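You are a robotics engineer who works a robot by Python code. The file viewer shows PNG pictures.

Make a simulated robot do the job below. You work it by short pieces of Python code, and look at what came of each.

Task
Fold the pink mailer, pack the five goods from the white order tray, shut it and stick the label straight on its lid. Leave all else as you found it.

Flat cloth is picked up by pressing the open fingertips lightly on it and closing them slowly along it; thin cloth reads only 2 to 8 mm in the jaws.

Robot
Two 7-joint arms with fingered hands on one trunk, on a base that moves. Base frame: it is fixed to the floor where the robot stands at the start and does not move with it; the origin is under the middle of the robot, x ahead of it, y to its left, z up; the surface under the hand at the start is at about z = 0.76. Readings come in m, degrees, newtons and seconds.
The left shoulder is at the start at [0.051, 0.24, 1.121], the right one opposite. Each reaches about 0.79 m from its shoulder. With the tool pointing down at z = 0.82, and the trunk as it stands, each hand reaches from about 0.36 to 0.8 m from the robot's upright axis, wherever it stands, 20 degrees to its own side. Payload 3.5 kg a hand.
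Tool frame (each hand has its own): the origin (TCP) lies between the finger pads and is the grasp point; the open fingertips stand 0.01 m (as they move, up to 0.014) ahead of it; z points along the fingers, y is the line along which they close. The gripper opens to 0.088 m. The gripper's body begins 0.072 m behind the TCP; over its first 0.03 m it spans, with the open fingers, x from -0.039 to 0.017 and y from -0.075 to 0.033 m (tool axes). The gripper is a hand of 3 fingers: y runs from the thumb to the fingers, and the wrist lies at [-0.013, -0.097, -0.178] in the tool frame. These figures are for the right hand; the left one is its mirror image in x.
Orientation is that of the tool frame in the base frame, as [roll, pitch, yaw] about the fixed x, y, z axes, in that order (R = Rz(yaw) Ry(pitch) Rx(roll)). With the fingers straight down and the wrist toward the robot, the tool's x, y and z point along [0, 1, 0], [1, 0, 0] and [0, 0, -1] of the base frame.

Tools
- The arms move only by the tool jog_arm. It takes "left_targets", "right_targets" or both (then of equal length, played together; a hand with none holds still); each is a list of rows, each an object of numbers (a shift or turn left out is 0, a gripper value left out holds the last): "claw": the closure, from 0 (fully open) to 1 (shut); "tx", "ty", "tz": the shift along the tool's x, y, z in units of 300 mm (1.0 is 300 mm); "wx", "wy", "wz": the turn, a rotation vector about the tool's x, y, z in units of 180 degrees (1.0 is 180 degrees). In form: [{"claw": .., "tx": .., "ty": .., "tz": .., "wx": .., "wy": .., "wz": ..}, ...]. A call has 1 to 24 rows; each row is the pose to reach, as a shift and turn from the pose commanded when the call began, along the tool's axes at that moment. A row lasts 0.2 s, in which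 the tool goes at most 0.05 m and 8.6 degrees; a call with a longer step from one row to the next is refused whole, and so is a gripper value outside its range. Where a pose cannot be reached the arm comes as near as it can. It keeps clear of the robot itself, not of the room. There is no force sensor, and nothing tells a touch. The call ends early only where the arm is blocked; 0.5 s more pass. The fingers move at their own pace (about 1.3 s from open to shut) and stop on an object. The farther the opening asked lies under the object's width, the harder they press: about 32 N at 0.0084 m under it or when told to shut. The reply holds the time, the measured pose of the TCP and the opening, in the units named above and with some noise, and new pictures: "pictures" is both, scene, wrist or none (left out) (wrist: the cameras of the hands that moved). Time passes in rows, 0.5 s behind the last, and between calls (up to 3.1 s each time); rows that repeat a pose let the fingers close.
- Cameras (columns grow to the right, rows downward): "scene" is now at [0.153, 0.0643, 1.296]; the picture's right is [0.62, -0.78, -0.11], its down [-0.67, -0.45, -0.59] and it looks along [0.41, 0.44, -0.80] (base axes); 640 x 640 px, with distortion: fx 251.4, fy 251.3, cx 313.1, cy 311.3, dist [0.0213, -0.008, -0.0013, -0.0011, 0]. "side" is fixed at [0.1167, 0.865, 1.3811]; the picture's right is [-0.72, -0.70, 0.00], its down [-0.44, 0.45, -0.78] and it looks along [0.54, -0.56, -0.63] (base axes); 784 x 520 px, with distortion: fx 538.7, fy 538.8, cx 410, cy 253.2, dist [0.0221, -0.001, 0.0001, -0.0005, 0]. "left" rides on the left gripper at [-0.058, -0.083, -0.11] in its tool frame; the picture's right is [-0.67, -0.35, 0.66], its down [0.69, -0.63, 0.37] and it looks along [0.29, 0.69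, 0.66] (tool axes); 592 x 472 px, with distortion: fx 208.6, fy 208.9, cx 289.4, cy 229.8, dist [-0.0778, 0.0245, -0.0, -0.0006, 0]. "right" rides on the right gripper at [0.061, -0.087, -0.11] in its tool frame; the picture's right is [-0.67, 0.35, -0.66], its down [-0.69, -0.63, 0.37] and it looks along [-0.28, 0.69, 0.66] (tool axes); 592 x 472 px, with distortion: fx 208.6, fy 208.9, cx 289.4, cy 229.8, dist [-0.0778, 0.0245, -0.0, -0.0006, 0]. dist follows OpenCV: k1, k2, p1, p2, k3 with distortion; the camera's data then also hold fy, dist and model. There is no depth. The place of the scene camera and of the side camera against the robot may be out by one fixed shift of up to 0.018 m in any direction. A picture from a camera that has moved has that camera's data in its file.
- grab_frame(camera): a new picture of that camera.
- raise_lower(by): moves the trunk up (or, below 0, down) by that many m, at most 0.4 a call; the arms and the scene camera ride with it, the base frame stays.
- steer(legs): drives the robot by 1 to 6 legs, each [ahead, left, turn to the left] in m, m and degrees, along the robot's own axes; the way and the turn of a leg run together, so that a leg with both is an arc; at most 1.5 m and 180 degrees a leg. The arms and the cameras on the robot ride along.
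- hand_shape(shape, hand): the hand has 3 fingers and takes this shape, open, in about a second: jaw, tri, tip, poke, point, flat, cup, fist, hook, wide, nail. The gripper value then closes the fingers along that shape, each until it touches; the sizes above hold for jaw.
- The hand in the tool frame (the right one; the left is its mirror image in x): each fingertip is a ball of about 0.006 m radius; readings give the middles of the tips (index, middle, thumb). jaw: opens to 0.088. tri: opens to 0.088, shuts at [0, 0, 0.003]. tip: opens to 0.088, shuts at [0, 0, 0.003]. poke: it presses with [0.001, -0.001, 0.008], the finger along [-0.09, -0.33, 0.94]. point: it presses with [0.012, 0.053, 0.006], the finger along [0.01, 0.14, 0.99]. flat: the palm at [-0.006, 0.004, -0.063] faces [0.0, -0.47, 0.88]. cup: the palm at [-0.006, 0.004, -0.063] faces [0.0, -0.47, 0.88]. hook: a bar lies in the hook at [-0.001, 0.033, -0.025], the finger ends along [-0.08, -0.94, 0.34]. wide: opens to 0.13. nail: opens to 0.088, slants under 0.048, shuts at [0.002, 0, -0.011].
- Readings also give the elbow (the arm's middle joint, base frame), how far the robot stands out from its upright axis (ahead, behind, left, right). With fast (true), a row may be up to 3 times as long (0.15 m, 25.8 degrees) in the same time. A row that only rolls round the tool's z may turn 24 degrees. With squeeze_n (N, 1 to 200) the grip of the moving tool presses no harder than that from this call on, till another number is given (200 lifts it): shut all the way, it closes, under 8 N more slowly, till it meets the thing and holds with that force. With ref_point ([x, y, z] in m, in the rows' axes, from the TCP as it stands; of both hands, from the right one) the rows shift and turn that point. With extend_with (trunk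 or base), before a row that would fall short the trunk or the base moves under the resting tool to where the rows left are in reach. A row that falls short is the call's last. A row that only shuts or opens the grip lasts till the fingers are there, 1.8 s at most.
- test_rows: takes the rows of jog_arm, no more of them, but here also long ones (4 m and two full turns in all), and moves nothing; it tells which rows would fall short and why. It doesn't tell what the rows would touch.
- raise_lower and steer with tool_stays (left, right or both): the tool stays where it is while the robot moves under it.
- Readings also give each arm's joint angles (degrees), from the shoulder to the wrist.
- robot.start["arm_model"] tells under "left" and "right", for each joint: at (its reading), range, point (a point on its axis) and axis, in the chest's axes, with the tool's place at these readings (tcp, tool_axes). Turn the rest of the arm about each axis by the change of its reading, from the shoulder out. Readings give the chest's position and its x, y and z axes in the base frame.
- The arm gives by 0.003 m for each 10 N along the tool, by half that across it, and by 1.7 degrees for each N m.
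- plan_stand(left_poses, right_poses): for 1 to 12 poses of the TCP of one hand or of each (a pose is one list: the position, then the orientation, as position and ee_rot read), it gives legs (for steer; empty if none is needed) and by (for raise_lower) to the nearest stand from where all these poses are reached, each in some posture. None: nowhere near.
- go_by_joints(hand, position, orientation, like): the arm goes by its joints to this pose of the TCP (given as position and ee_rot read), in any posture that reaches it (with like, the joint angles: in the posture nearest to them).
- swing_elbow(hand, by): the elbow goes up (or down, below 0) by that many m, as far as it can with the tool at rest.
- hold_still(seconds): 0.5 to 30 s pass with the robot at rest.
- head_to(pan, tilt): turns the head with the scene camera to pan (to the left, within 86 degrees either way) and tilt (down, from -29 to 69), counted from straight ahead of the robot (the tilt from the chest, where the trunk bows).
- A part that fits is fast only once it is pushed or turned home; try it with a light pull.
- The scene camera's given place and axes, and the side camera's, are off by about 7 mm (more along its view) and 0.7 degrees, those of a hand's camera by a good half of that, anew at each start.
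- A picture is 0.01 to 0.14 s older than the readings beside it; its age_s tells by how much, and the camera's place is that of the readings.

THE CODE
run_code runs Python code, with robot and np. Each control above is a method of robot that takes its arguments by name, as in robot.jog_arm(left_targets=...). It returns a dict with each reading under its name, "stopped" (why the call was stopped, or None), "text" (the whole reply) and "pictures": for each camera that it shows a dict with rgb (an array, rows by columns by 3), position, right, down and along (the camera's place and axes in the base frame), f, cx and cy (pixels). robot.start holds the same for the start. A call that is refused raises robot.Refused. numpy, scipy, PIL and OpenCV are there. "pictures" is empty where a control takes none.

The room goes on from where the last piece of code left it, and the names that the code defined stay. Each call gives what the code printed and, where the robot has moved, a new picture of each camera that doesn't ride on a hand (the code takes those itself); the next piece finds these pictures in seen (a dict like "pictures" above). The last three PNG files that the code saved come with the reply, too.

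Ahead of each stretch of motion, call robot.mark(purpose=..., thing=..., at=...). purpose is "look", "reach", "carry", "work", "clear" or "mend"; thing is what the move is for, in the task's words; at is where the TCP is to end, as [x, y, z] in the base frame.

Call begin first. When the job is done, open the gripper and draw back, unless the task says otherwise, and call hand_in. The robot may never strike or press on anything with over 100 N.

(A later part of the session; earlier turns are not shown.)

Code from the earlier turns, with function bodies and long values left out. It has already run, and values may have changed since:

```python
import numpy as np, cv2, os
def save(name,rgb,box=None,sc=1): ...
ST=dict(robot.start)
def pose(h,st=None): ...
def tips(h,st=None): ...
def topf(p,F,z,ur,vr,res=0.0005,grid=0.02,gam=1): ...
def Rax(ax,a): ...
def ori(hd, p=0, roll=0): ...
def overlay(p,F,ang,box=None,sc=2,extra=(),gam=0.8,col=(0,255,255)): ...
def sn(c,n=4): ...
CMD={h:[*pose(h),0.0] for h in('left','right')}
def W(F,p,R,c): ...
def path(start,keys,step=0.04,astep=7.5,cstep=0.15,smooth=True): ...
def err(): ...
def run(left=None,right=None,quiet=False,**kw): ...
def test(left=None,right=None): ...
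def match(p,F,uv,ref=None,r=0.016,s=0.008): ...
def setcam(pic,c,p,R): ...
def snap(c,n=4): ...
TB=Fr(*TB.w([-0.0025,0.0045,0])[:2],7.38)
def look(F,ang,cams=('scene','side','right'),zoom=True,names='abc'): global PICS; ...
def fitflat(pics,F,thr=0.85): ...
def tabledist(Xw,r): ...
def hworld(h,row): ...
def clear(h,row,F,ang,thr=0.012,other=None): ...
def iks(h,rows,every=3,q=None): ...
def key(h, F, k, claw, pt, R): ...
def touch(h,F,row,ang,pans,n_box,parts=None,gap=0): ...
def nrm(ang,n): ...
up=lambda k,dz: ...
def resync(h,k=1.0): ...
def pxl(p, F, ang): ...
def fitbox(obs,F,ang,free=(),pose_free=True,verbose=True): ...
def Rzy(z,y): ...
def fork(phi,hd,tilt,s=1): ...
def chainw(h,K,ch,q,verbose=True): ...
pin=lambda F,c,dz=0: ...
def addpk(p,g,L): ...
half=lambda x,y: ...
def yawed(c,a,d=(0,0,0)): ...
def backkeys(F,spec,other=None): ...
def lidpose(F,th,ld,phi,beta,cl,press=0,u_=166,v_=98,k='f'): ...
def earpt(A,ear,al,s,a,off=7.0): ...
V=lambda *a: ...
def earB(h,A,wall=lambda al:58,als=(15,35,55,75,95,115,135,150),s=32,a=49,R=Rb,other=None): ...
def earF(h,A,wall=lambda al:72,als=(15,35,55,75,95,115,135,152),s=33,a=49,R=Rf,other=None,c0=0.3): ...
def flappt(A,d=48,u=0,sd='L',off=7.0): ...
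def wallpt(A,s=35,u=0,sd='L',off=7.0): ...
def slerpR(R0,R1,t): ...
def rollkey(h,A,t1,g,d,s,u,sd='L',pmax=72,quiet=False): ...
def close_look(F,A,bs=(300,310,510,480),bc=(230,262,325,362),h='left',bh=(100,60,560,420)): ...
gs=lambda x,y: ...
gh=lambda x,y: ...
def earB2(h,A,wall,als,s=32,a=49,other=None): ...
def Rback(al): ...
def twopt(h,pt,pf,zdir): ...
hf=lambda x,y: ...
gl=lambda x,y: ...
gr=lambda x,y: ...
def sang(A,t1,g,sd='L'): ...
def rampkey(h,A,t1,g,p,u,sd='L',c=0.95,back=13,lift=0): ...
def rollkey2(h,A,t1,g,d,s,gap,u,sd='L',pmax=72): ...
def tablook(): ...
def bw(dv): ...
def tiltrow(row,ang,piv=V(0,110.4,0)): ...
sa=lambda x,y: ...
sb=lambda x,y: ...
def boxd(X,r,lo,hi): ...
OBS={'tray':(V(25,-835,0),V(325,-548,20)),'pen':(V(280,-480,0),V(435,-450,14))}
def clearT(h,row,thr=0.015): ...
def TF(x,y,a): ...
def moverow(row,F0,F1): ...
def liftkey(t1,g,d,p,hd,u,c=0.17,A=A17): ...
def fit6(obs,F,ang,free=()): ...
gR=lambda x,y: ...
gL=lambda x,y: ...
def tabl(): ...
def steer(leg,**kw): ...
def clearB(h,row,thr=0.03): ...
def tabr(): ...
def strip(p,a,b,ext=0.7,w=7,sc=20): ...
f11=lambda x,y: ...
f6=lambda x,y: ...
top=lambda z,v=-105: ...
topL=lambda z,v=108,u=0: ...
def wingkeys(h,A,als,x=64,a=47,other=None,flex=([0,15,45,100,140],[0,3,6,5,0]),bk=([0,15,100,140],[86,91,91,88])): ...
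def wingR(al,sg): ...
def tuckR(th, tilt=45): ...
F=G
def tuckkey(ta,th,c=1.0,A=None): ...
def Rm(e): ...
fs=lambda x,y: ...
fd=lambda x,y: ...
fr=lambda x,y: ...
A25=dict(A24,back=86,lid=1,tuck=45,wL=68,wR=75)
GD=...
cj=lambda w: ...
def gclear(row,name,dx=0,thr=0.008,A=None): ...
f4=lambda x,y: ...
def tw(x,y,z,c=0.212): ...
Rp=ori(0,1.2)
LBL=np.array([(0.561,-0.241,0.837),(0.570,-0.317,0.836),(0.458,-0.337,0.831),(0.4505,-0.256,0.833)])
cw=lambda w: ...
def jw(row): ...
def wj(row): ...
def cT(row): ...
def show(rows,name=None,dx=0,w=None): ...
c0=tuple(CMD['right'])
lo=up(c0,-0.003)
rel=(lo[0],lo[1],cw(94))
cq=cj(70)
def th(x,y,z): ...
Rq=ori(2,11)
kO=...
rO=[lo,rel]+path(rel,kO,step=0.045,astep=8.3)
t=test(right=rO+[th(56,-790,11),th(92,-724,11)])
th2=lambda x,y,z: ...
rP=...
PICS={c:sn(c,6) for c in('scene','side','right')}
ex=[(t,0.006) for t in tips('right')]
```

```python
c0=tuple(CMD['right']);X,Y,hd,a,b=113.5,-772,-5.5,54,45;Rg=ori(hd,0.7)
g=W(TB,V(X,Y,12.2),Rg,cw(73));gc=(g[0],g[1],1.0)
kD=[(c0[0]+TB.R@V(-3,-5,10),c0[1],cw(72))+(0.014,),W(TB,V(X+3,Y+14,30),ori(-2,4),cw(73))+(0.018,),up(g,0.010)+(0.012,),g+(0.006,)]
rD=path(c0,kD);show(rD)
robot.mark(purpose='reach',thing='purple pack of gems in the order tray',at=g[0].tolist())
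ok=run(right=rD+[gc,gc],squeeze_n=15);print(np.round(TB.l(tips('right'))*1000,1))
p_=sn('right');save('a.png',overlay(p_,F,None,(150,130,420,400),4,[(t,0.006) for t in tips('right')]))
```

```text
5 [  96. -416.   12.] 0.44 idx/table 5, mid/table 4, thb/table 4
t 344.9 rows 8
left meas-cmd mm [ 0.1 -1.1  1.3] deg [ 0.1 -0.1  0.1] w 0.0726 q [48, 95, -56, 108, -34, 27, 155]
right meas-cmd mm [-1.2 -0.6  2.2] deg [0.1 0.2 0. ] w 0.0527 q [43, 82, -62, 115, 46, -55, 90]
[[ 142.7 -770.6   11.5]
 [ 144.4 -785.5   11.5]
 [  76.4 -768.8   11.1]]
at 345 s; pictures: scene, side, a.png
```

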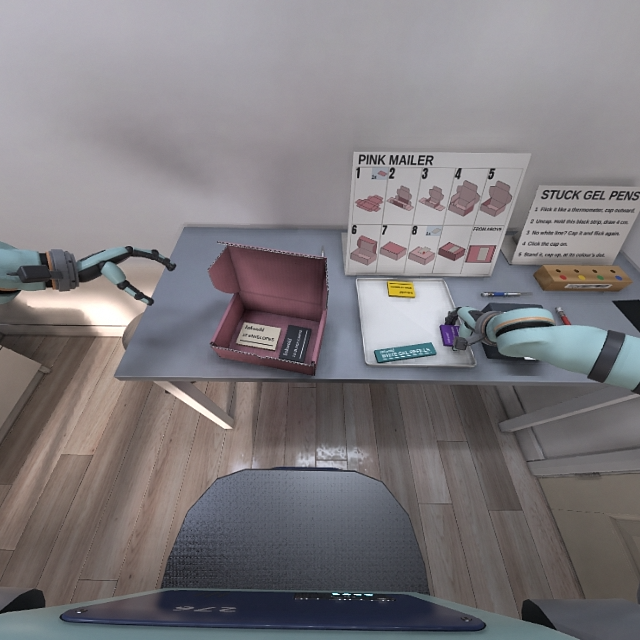

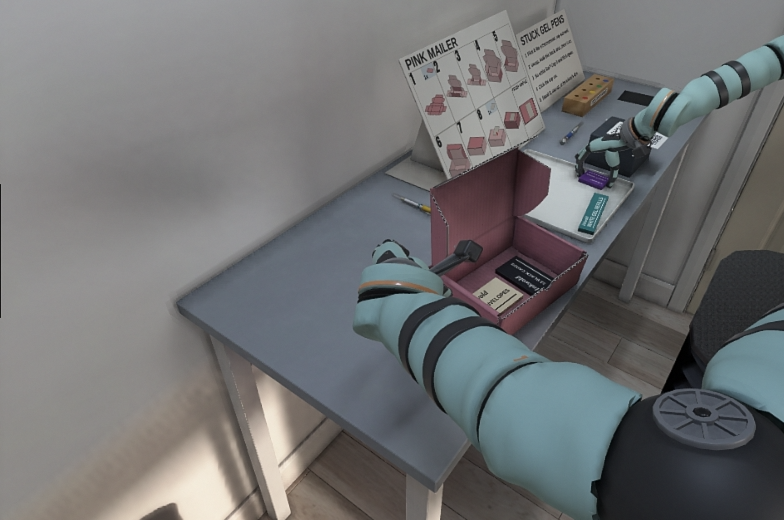

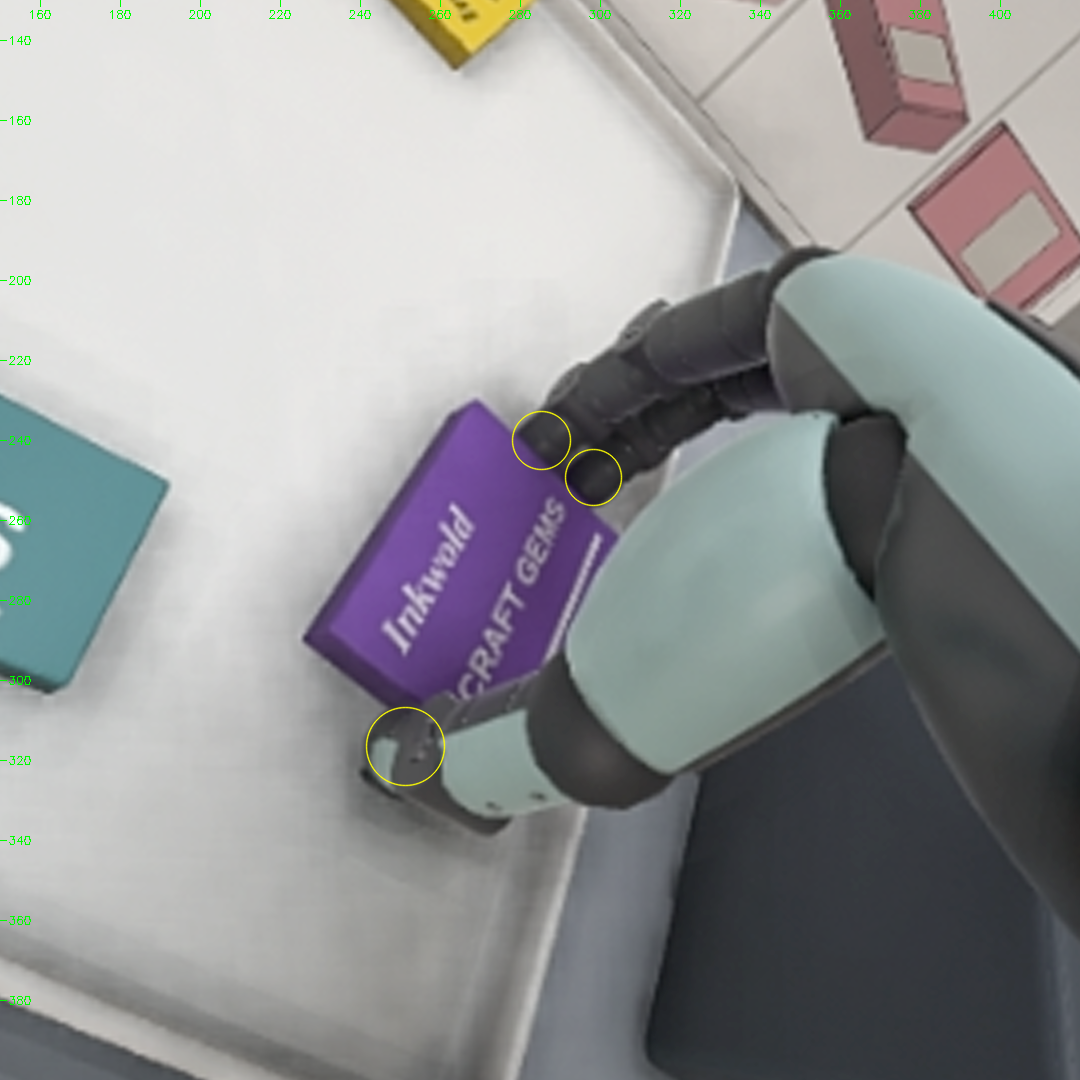

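```python
Rp=ori(0,0.7);pl=W(F,V(-2,-48,22),Rp,1.0)
robot.mark(purpose='carry',thing='purple pack into the pink mailer',at=pl[0].tolist())
rows=[up(gc,0.006),W(TB,V(X,Y+3,26),Rg,1.0),W(TB,V(X,Y+15,42),Rg,1.0)]
ok=run(right=rows);w=ST['right_gripper_width']
if ok and 0.044<w<0.058:
    kC=[W(TB,V(105,-665,80),ori(-4,0),1.0),W(F,V(-22,-195,99),ori(7,0),1.0),W(F,V(-42,-115,102),ori(2,0.7),1.0),W(F,V(-32,-60,100),Rp,1.0)+(0.035,),W(F,V(-7,-48,84),Rp,1.0)+(0.03,),up(pl,0.014)+(0.028,),pl+(0.008,)]
    rC=path(tuple(CMD['right']),kC,step=0.044,astep=8.3)
    show(rC,'purple',w=54);t=test(right=rC)
    if 'every row' in t['text']:
        ok=run(right=rC);print(np.round(F.l(tips('right'))*1000,1))
look(F,A25,['right','left'])
```

```text
t 345.9 rows 3
left meas-cmd mm [ 0.3 -1.   1.2] deg [ 0.1 -0.1  0.1] w 0.0726 q [48, 95, -56, 108, -34, 27, 155]
right meas-cmd mm [-1.3 -1.7  0.3] deg [-0.   0.1  0. ] w 0.0481 q [46, 84, -60, 119, 50, -60, 91]
every row is in reach
right fingertips at the last pose, as now bent (base frame): [[0.485, 0.221, 0.78], [0.484, 0.206, 0.78], [0.423, 0.22, 0.781]]
t 349.7 rows 14
left meas-cmd mm [ 1.8 -0.3  1.1] deg [ 0.1 -0.1  0.1] w 0.0726 q [48, 95, -56, 108, -34, 27, 155]
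right meas-cmd mm [-0.3 -0.  -0.3] deg [ 0.2  0.1 -0.1] w 0.0476 q [72, 21, -78, 103, 68, -121, 146]
[[ 26.4 -43.4  18.7]
 [ 26.9 -57.7  19. ]
 [-35.5 -48.2  19.7]]
at 350 s; pictures: scene, side, a.png, b.png
```

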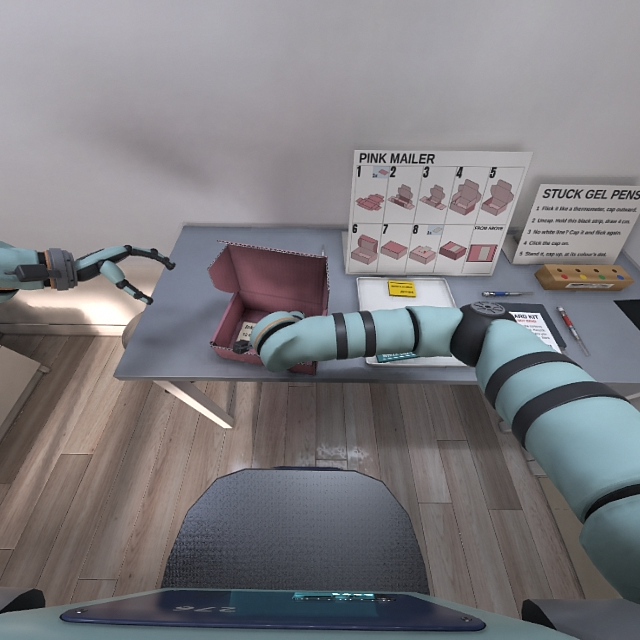

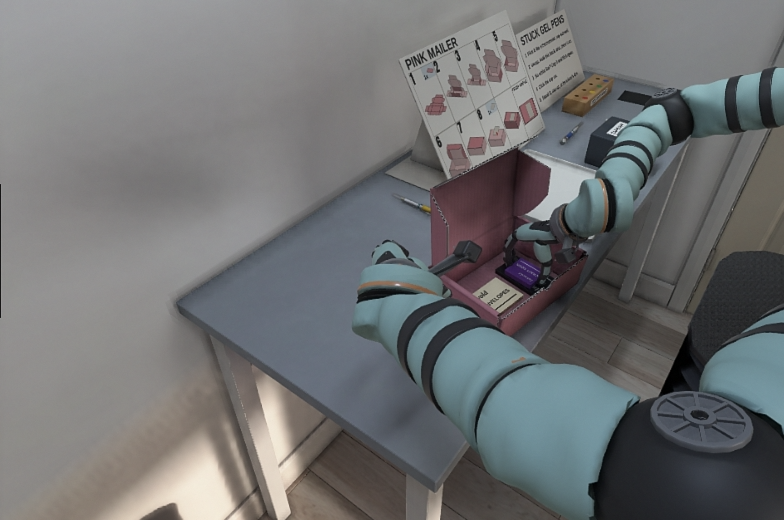

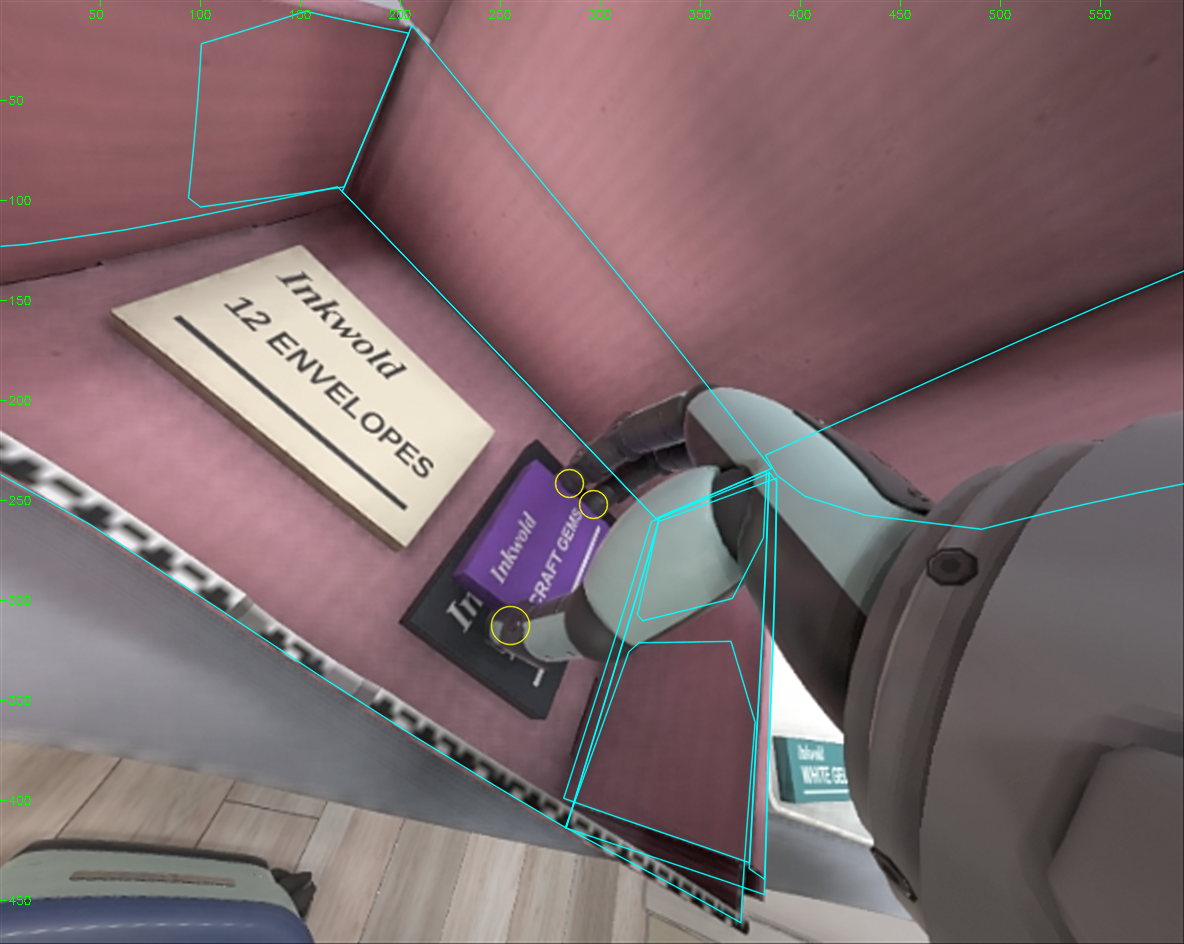

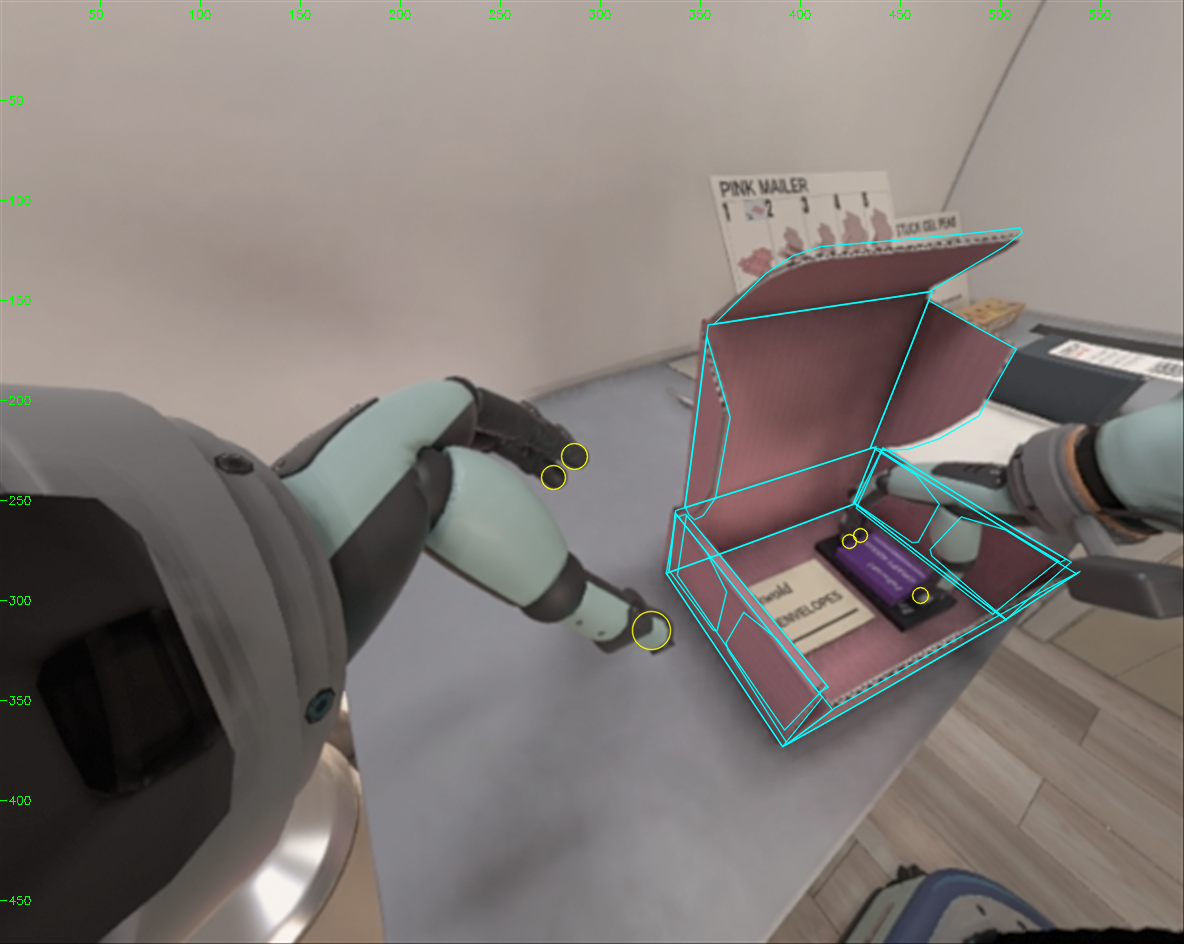

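```python
c0=tuple(CMD['right']);rel=(c0[0],c0[1],cw(64))
X,Y,hd=251.5,-677,87.3;GD['yellow']=(X,Y,hd,68,49);Rg=ori(hd,0.9)
g=W(TB,V(X,Y,11.5),Rg,cw(86));gc=(g[0],g[1],1.0)
kO=[up(rel,0.022)+(0.025,),W(F,V(-8,-49,82),Rp,cw(64))+(0.035,),W(F,V(-32,-62,100),Rp,cw(64)),W(F,V(-42,-120,102),ori(10,0),cw(66)),W(F,V(-12,-205,98),ori(38,0),cw(74)),W(TB,V(195,-645,75),ori(64,0),cw(84)),up(g,0.03),up(g,0.012)+(0.02,),g+(0.007,)]
rO=[rel]+path(rel,kO,step=0.045,astep=8.3)
show(rO);t=test(right=rO)
if 'every row' in t['text']:
    robot.mark(purpose='reach',thing='yellow pack of stickers in the order tray',at=g[0].tolist())
    ok=run(right=rO);print(np.round(TB.l(tips('right'))*1000,1))
    z=TB.l(pose('right')[0])[2]*1000
    if ok and z<14.2:
        ok=run(right=[gc,gc],squeeze_n=15);print(np.round(TB.l(tips('right'))*1000,1))
    p_=sn('right');save('a.png',overlay(p_,F,None,(150,130,420,400),4,[(t,0.006) for t in tips('right')]))
```

```text
4 [ -42. -113.  102.] 0.5 mid/wR 6
17 [ 213. -297.   16.] 0.34 mid/table 8
18 [ 213. -297.   11.] 0.34 idx/table 4, mid/table 3, thb/table 4
every row is in reach
right fingertips at the last pose, as now bent (base frame): [[0.649, -0.016, 0.769], [0.664, -0.014, 0.769], [0.659, -0.077, 0.769]]
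t 354.8 rows 19
left meas-cmd mm [ 1.6 -0.7  1.4] deg [ 0.1 -0.1  0.1] w 0.0726 q [47, 95, -56, 108, -34, 27, 155]
right meas-cmd mm [-0.2 -2.3 -0.2] deg [0.4 0.1 0.2] w 0.0866 q [70, 38, -52, 30, 138, -92, -67]
[[ 248.  -631.4    9.9]
 [ 262.7 -630.4    8.9]
 [ 248.7 -728.8    8.7]]
t 355.7 rows 2
left meas-cmd mm [ 1.7 -0.5  1.3] deg [ 0.1 -0.1  0.1] w 0.0726 q [48, 95, -56, 108, -34, 27, 155]
right meas-cmd mm [ 0.2 -2.4  0.3] deg [0.2 0.1 0. ] w 0.0695 q [70, 38, -52, 30, 138, -92, -67]
[[ 248.1 -641.6    7.9]
 [ 262.  -639.2    9.4]
 [ 248.7 -723.4    8. ]]
at 356 s; pictures: scene, side, a.png
```

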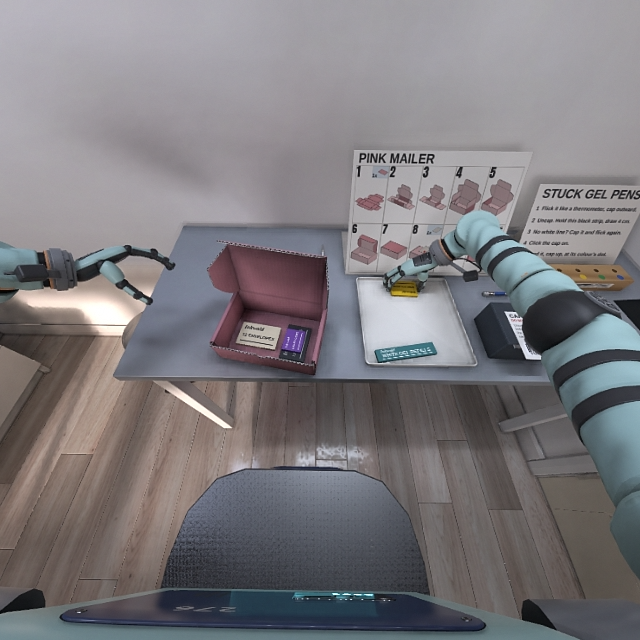

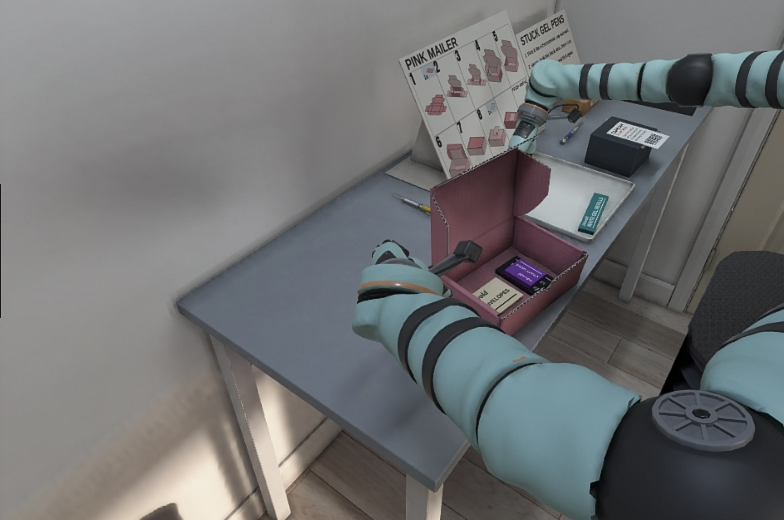

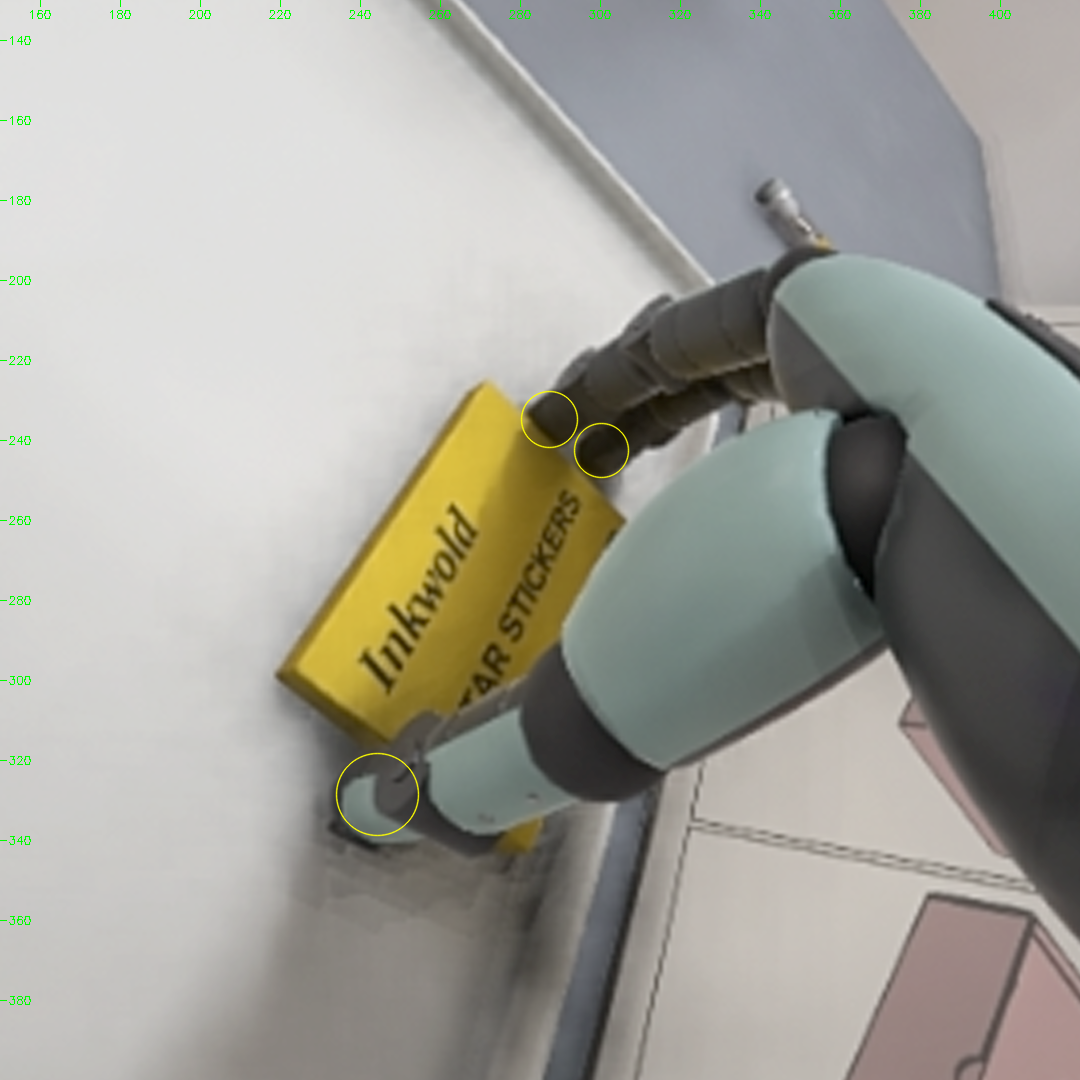

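```python
Rp=ori(0,0.9);pl=W(F,V(-2,42,20.5),Rp,1.0)
robot.mark(purpose='carry',thing='yellow pack into the pink mailer',at=pl[0].tolist())
rows=[up(gc,0.0015),up(gc,0.003),up(gc,0.012),W(TB,V(X-6,Y+2,32),ori(hd-4,0.9),1.0)]
ok=run(right=rows);w=ST['right_gripper_width']
if ok and 0.058<w<0.070:
    kC=[W(TB,V(190,-640,76),ori(60,0),1.0),W(F,V(-15,-205,99),ori(34,0),1.0),W(F,V(-48,-120,102),ori(8,0.7),1.0),W(F,V(-42,-55,101),Rp,1.0),W(F,V(-14,15,96),Rp,1.0),up(pl,0.045)+(0.035,),up(pl,0.013)+(0.025,),pl+(0.008,)]
    rC=path(tuple(CMD['right']),kC,step=0.044,astep=8.3)
    show(rC,'yellow',w=68);t=test(right=rC)
    if 'every row' in t['text']:
        ok=run(right=rC);print(np.round(F.l(tips('right'))*1000,1))
look(F,A25,['right','left'])
PICS['scene']=sn('scene',8);save('c.png',topf(PICS['scene'],TB,0.0115,(0.0,0.16),(-0.76,-0.53),0.00025,0.01,gam=0.8))
```

```text
t 357.6 rows 4
left meas-cmd mm [-0.2 -0.  -0.1] deg [ 0.1 -0.1  0.1] w 0.0726 q [47, 95, -56, 108, -34, 27, 155]
right meas-cmd mm [-1.4 -2.   0.6] deg [ 0.1  0.2 -0.1] w 0.065 q [67, 46, -52, 47, 135, -85, -57]
every row is in reach
right fingertips at the last pose, as now bent (base frame): [[0.498, 0.311, 0.779], [0.497, 0.297, 0.779], [0.422, 0.31, 0.778]]
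t 362.1 rows 18
left meas-cmd mm [0.5 0.2 0.1] deg [ 0.1 -0.1  0.1] w 0.0726 q [48, 95, -56, 108, -34, 27, 155]
right meas-cmd mm [ 1.  -0.7  2.4] deg [ 0.2  0.1 -0.2] w 0.0638 q [77, 4, -78, 81, 66, -115, 141]
[[ 35.3  46.3  19.5]
 [ 35.3  31.7  20.3]
 [-41.   43.   19.4]]
at 362 s; pictures: scene, side, a.png, b.png, c.png
```

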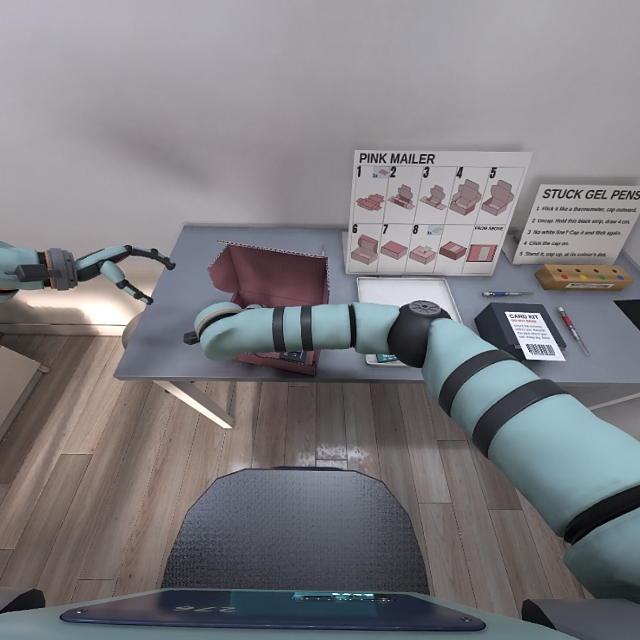

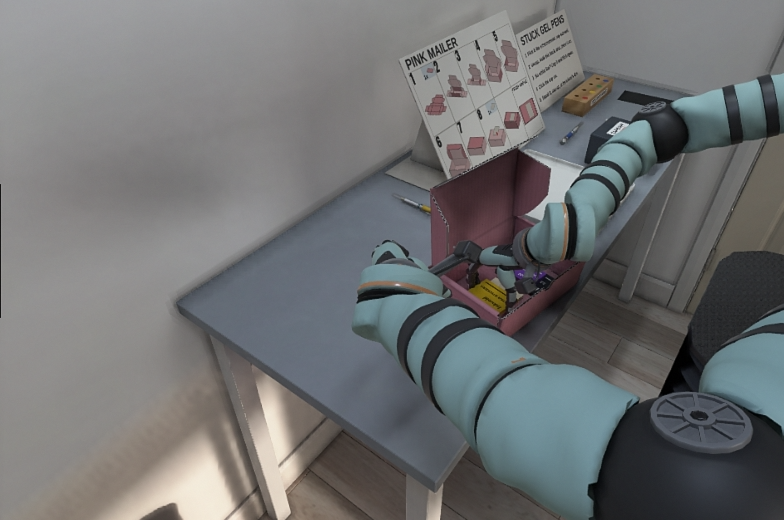

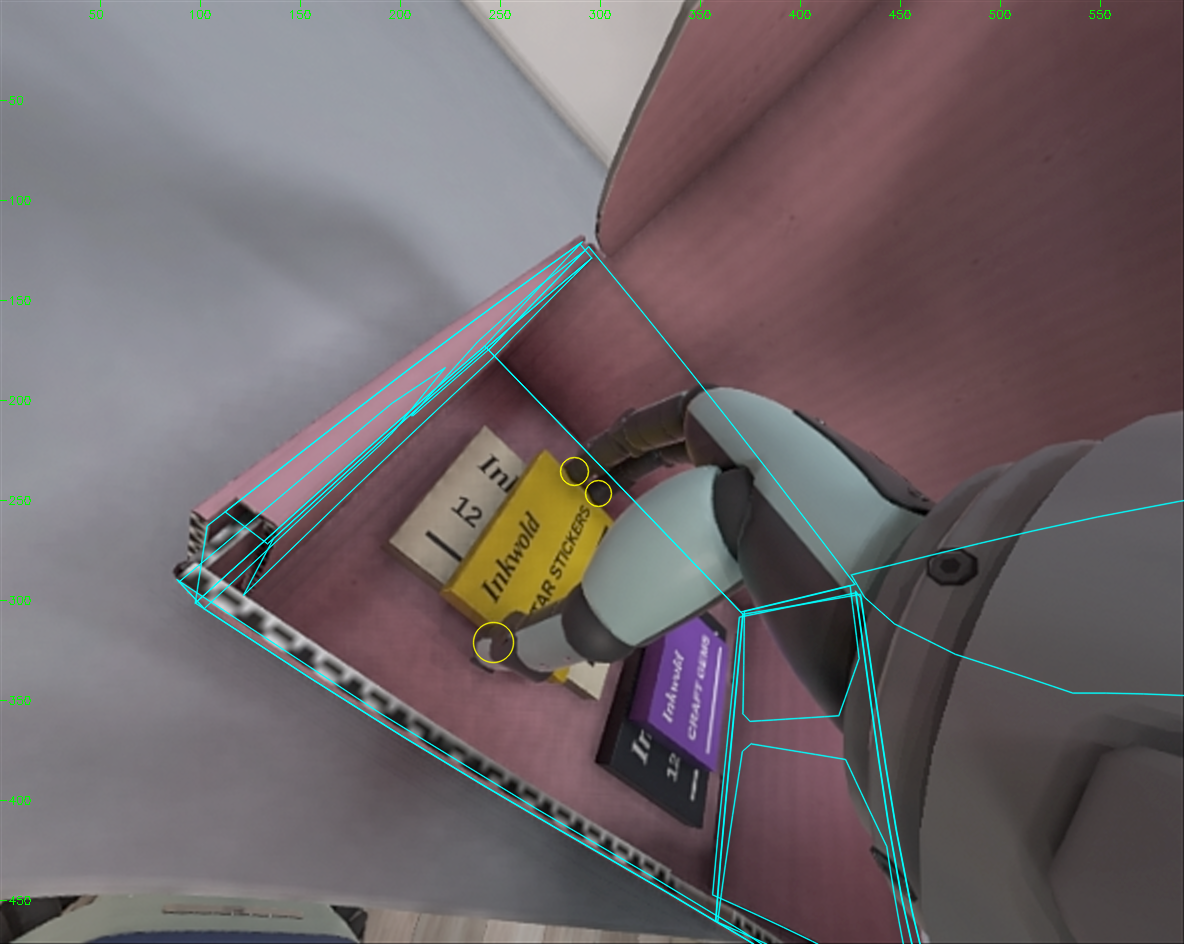

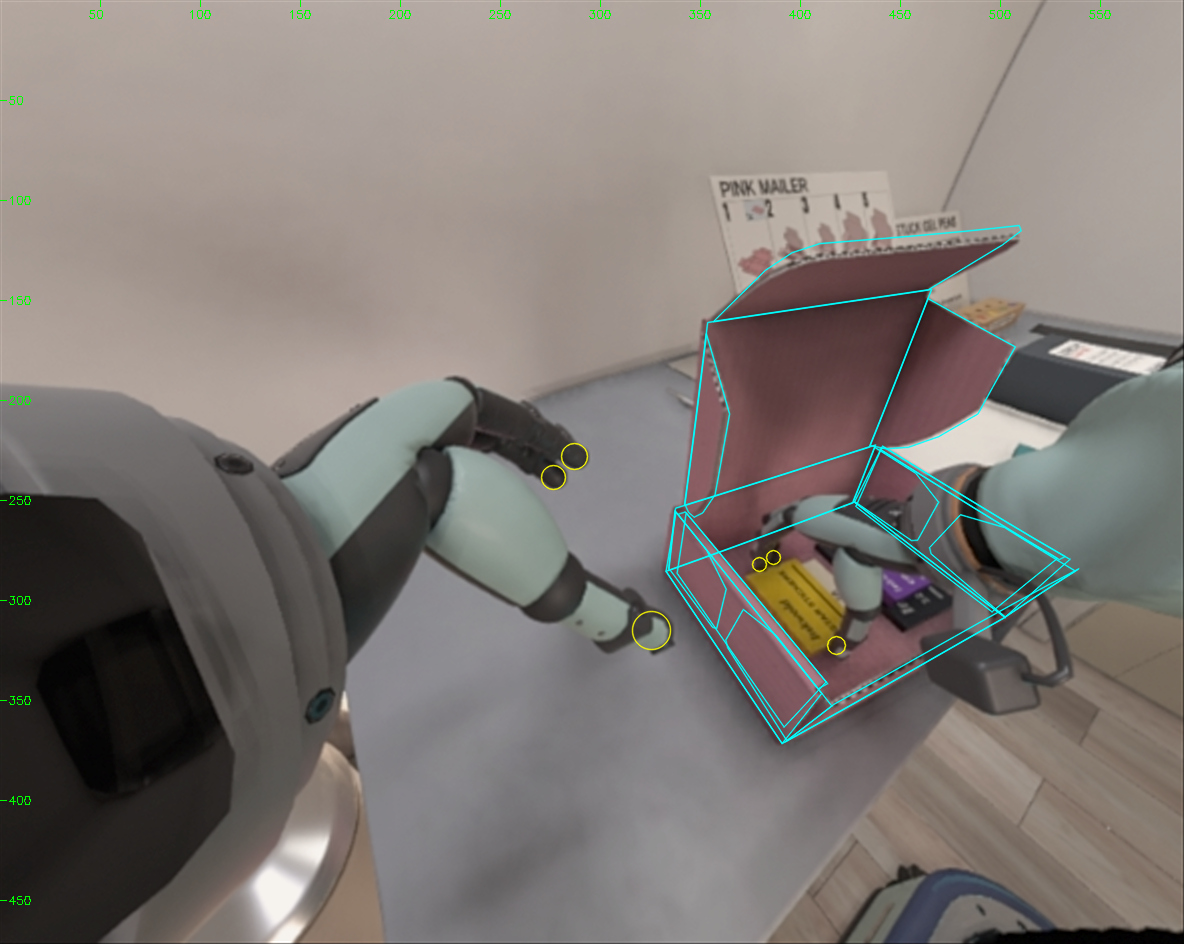

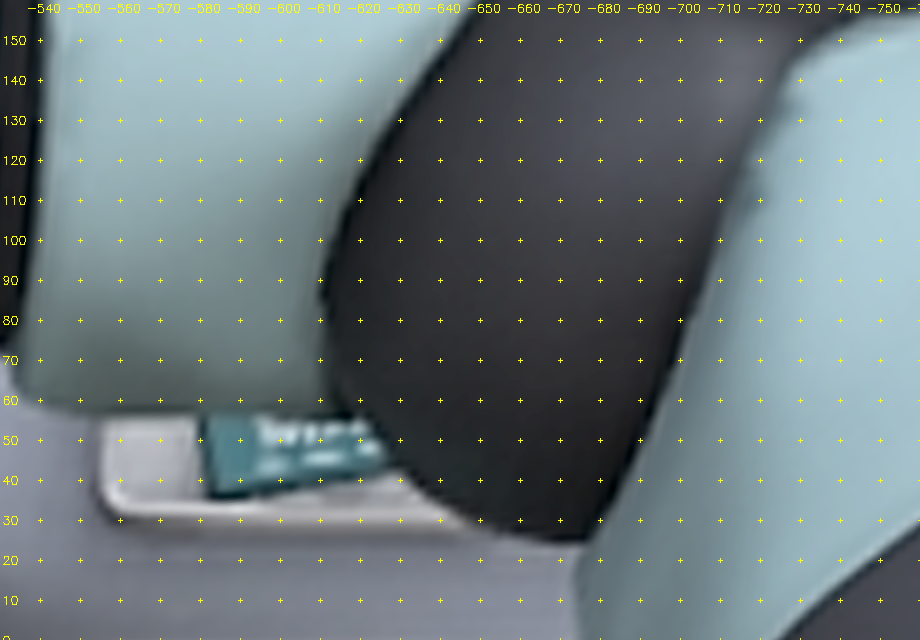

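```python
c0=tuple(CMD['right']);lo=up(c0,-0.002);rel=(lo[0],lo[1],cw(79))
X,Y,hd=73,-685,9.6;Rg=ori(hd,0.5);GD['teal']=(X,Y,hd,29,139)
g=W(TB,V(X,Y,12.3),Rg,cw(44));gc=(g[0],g[1],1.0)
kO=[up(rel,0.022)+(0.025,),W(F,V(-6,34,80),Rp,cw(72))+(0.035,),W(F,V(-26,-20,98),Rp,cw(52)),W(F,V(-40,-112,100),ori(5,0),cw(44)),W(F,V(-26,-200,94),ori(14,0),cw(44)),W(TB,V(X+3,Y+35,58),Rg,cw(44)),up(g,0.016)+(0.025,),g+(0.007,)]
rO=[lo,rel]+path(rel,kO,step=0.045,astep=8.3)
show(rO);t=test(right=rO)
if 'every row' in t['text']:
    robot.mark(purpose='reach',thing='teal pack of refills in the order tray',at=g[0].tolist())
    ok=run(right=rO);print(np.round(TB.l(tips('right'))*1000,1))
    z=TB.l(pose('right')[0])[2]*1000
    if ok and z<14.5:
        ok=run(right=[gc,gc],squeeze_n=15);print(np.round(TB.l(tips('right'))*1000,1))
    p_=sn('right');save('a.png',overlay(p_,F,None,(130,130,400,400),4,[(t,0.006) for t in tips('right')]))
```

```text
0 [-2. 42. 18.] 1.0 idx/floor 8, mid/floor 8, thb/floor 7
15 [  40. -338.   17.] 0.66 mid/table 8
16 [  40. -338.   12.] 0.66 idx/table 4, mid/table 4, thb/table 4
every row is in reach
right fingertips at the last pose, as now bent (base frame): [[0.513, -0.059, 0.769], [0.517, -0.073, 0.77], [0.441, -0.085, 0.769]]
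t 366.8 rows 17
left meas-cmd mm [ 0.7 -0.9  2. ] deg [ 0.1 -0.1  0.1] w 0.0726 q [48, 95, -56, 108, -34, 27, 155]
right meas-cmd mm [-0.4 -2.2  0.8] deg [ 0.   0.2 -0.3] w 0.0434 q [42, 78, -62, 126, 42, -60, 86]
[[  99.  -678.    10.6]
 [ 100.9 -691.3   10.3]
 [  44.  -691.4    9.8]]
t 367.7 rows 2
left meas-cmd mm [ 0.8 -0.8  1.9] deg [ 0.1 -0.1  0.1] w 0.0726 q [48, 95, -56, 108, -34, 27, 155]
right meas-cmd mm [-0.7 -1.9  1.2] deg [ 0.2  0.3 -0.3] w 0.0258 q [42, 78, -62, 126, 43, -60, 86]
[[  87.7 -679.4    8.7]
 [  90.3 -693.1   10.3]
 [  48.6 -690.9   10.3]]
at 368 s; pictures: scene, side, a.png
```

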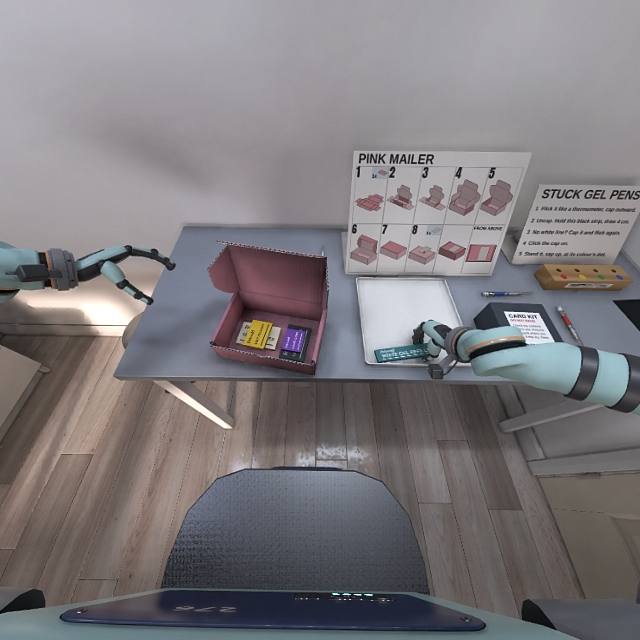

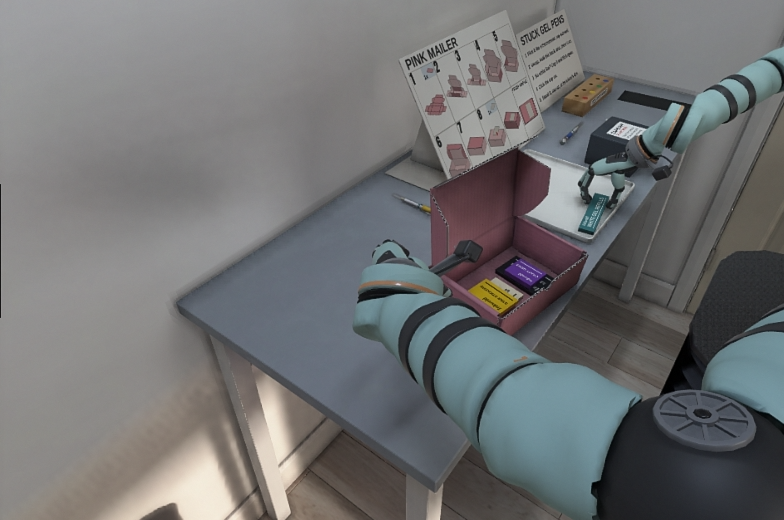

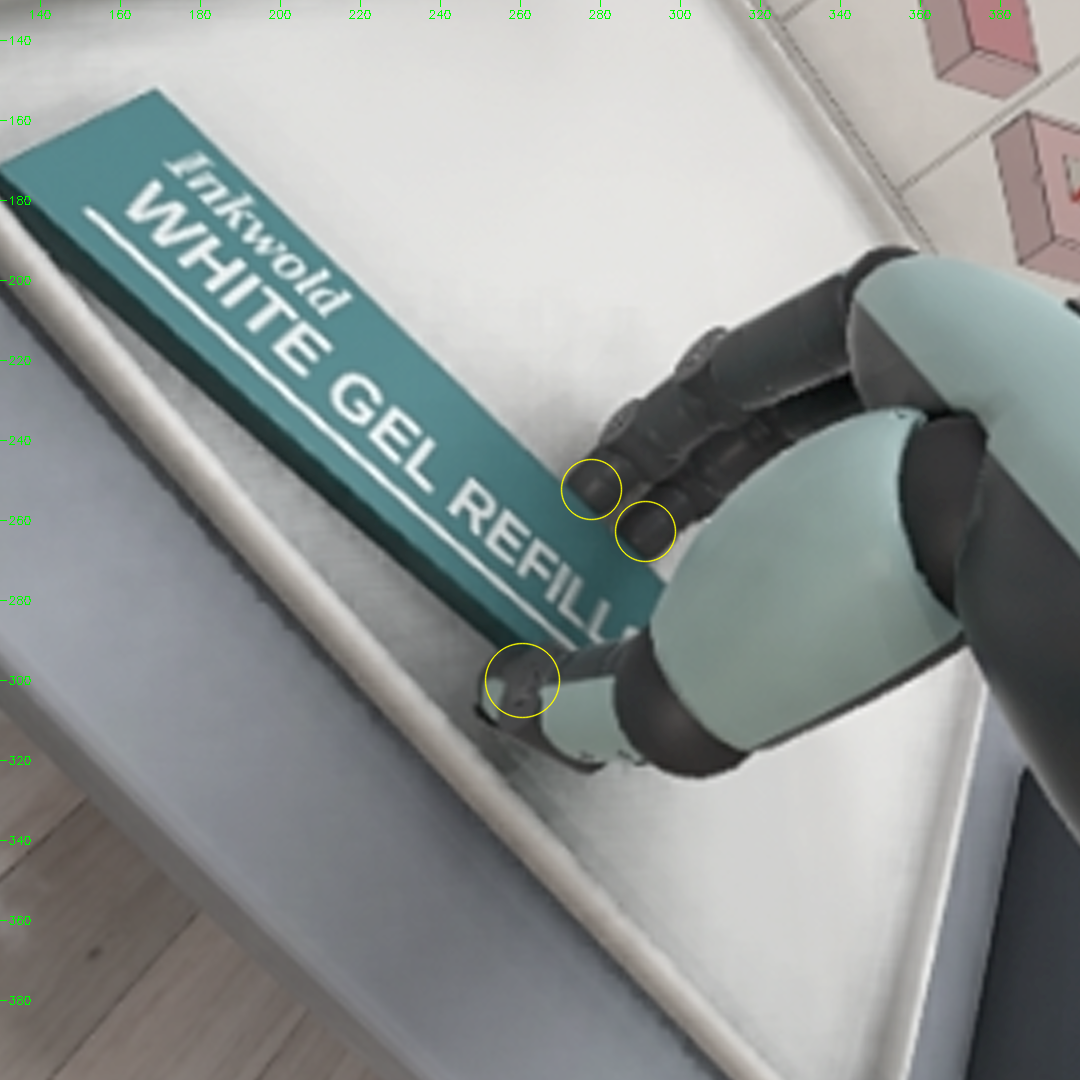

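```python
Rp=ori(0,0.5);pl=W(F,V(-2,-37,31),Rp,1.0)
robot.mark(purpose='carry',thing='teal pack into the pink mailer',at=pl[0].tolist())
rows=[up(gc,0.0015),up(gc,0.004),W(TB,V(X+2,Y,26),Rg,1.0),W(TB,V(X+5,Y+2,48),ori(hd-2,0.5),1.0)]
ok=run(right=rows);w=ST['right_gripper_width']
PICS={c:sn(c,6) for c in('scene','side','right')}
p_,R_=pose('right');ex=[(p_+R_@V(x,y,z),0.001) for x in(-34,105) for y in(-14.5,14.5) for z in(1.5,10)]
save('a.png',overlay(PICS['right'],F,None,(80,100,400,400),3.5,ex))
save('b.png',overlay(PICS['side'],F,None,(560,130,680,240),9,ex))
```

```text
t 369.6 rows 4
left meas-cmd mm [ 1.2 -1.   1.9] deg [ 0.1 -0.1  0.1] w 0.0726 q [48, 95, -56, 108, -34, 27, 155]
right meas-cmd mm [-0.  -0.  -0.1] deg [ 0.1  0.1 -0.1] w 0.0222 q [45, 80, -60, 130, 50, -65, 88]
at 370 s; pictures: scene, side, a.png, b.png
```

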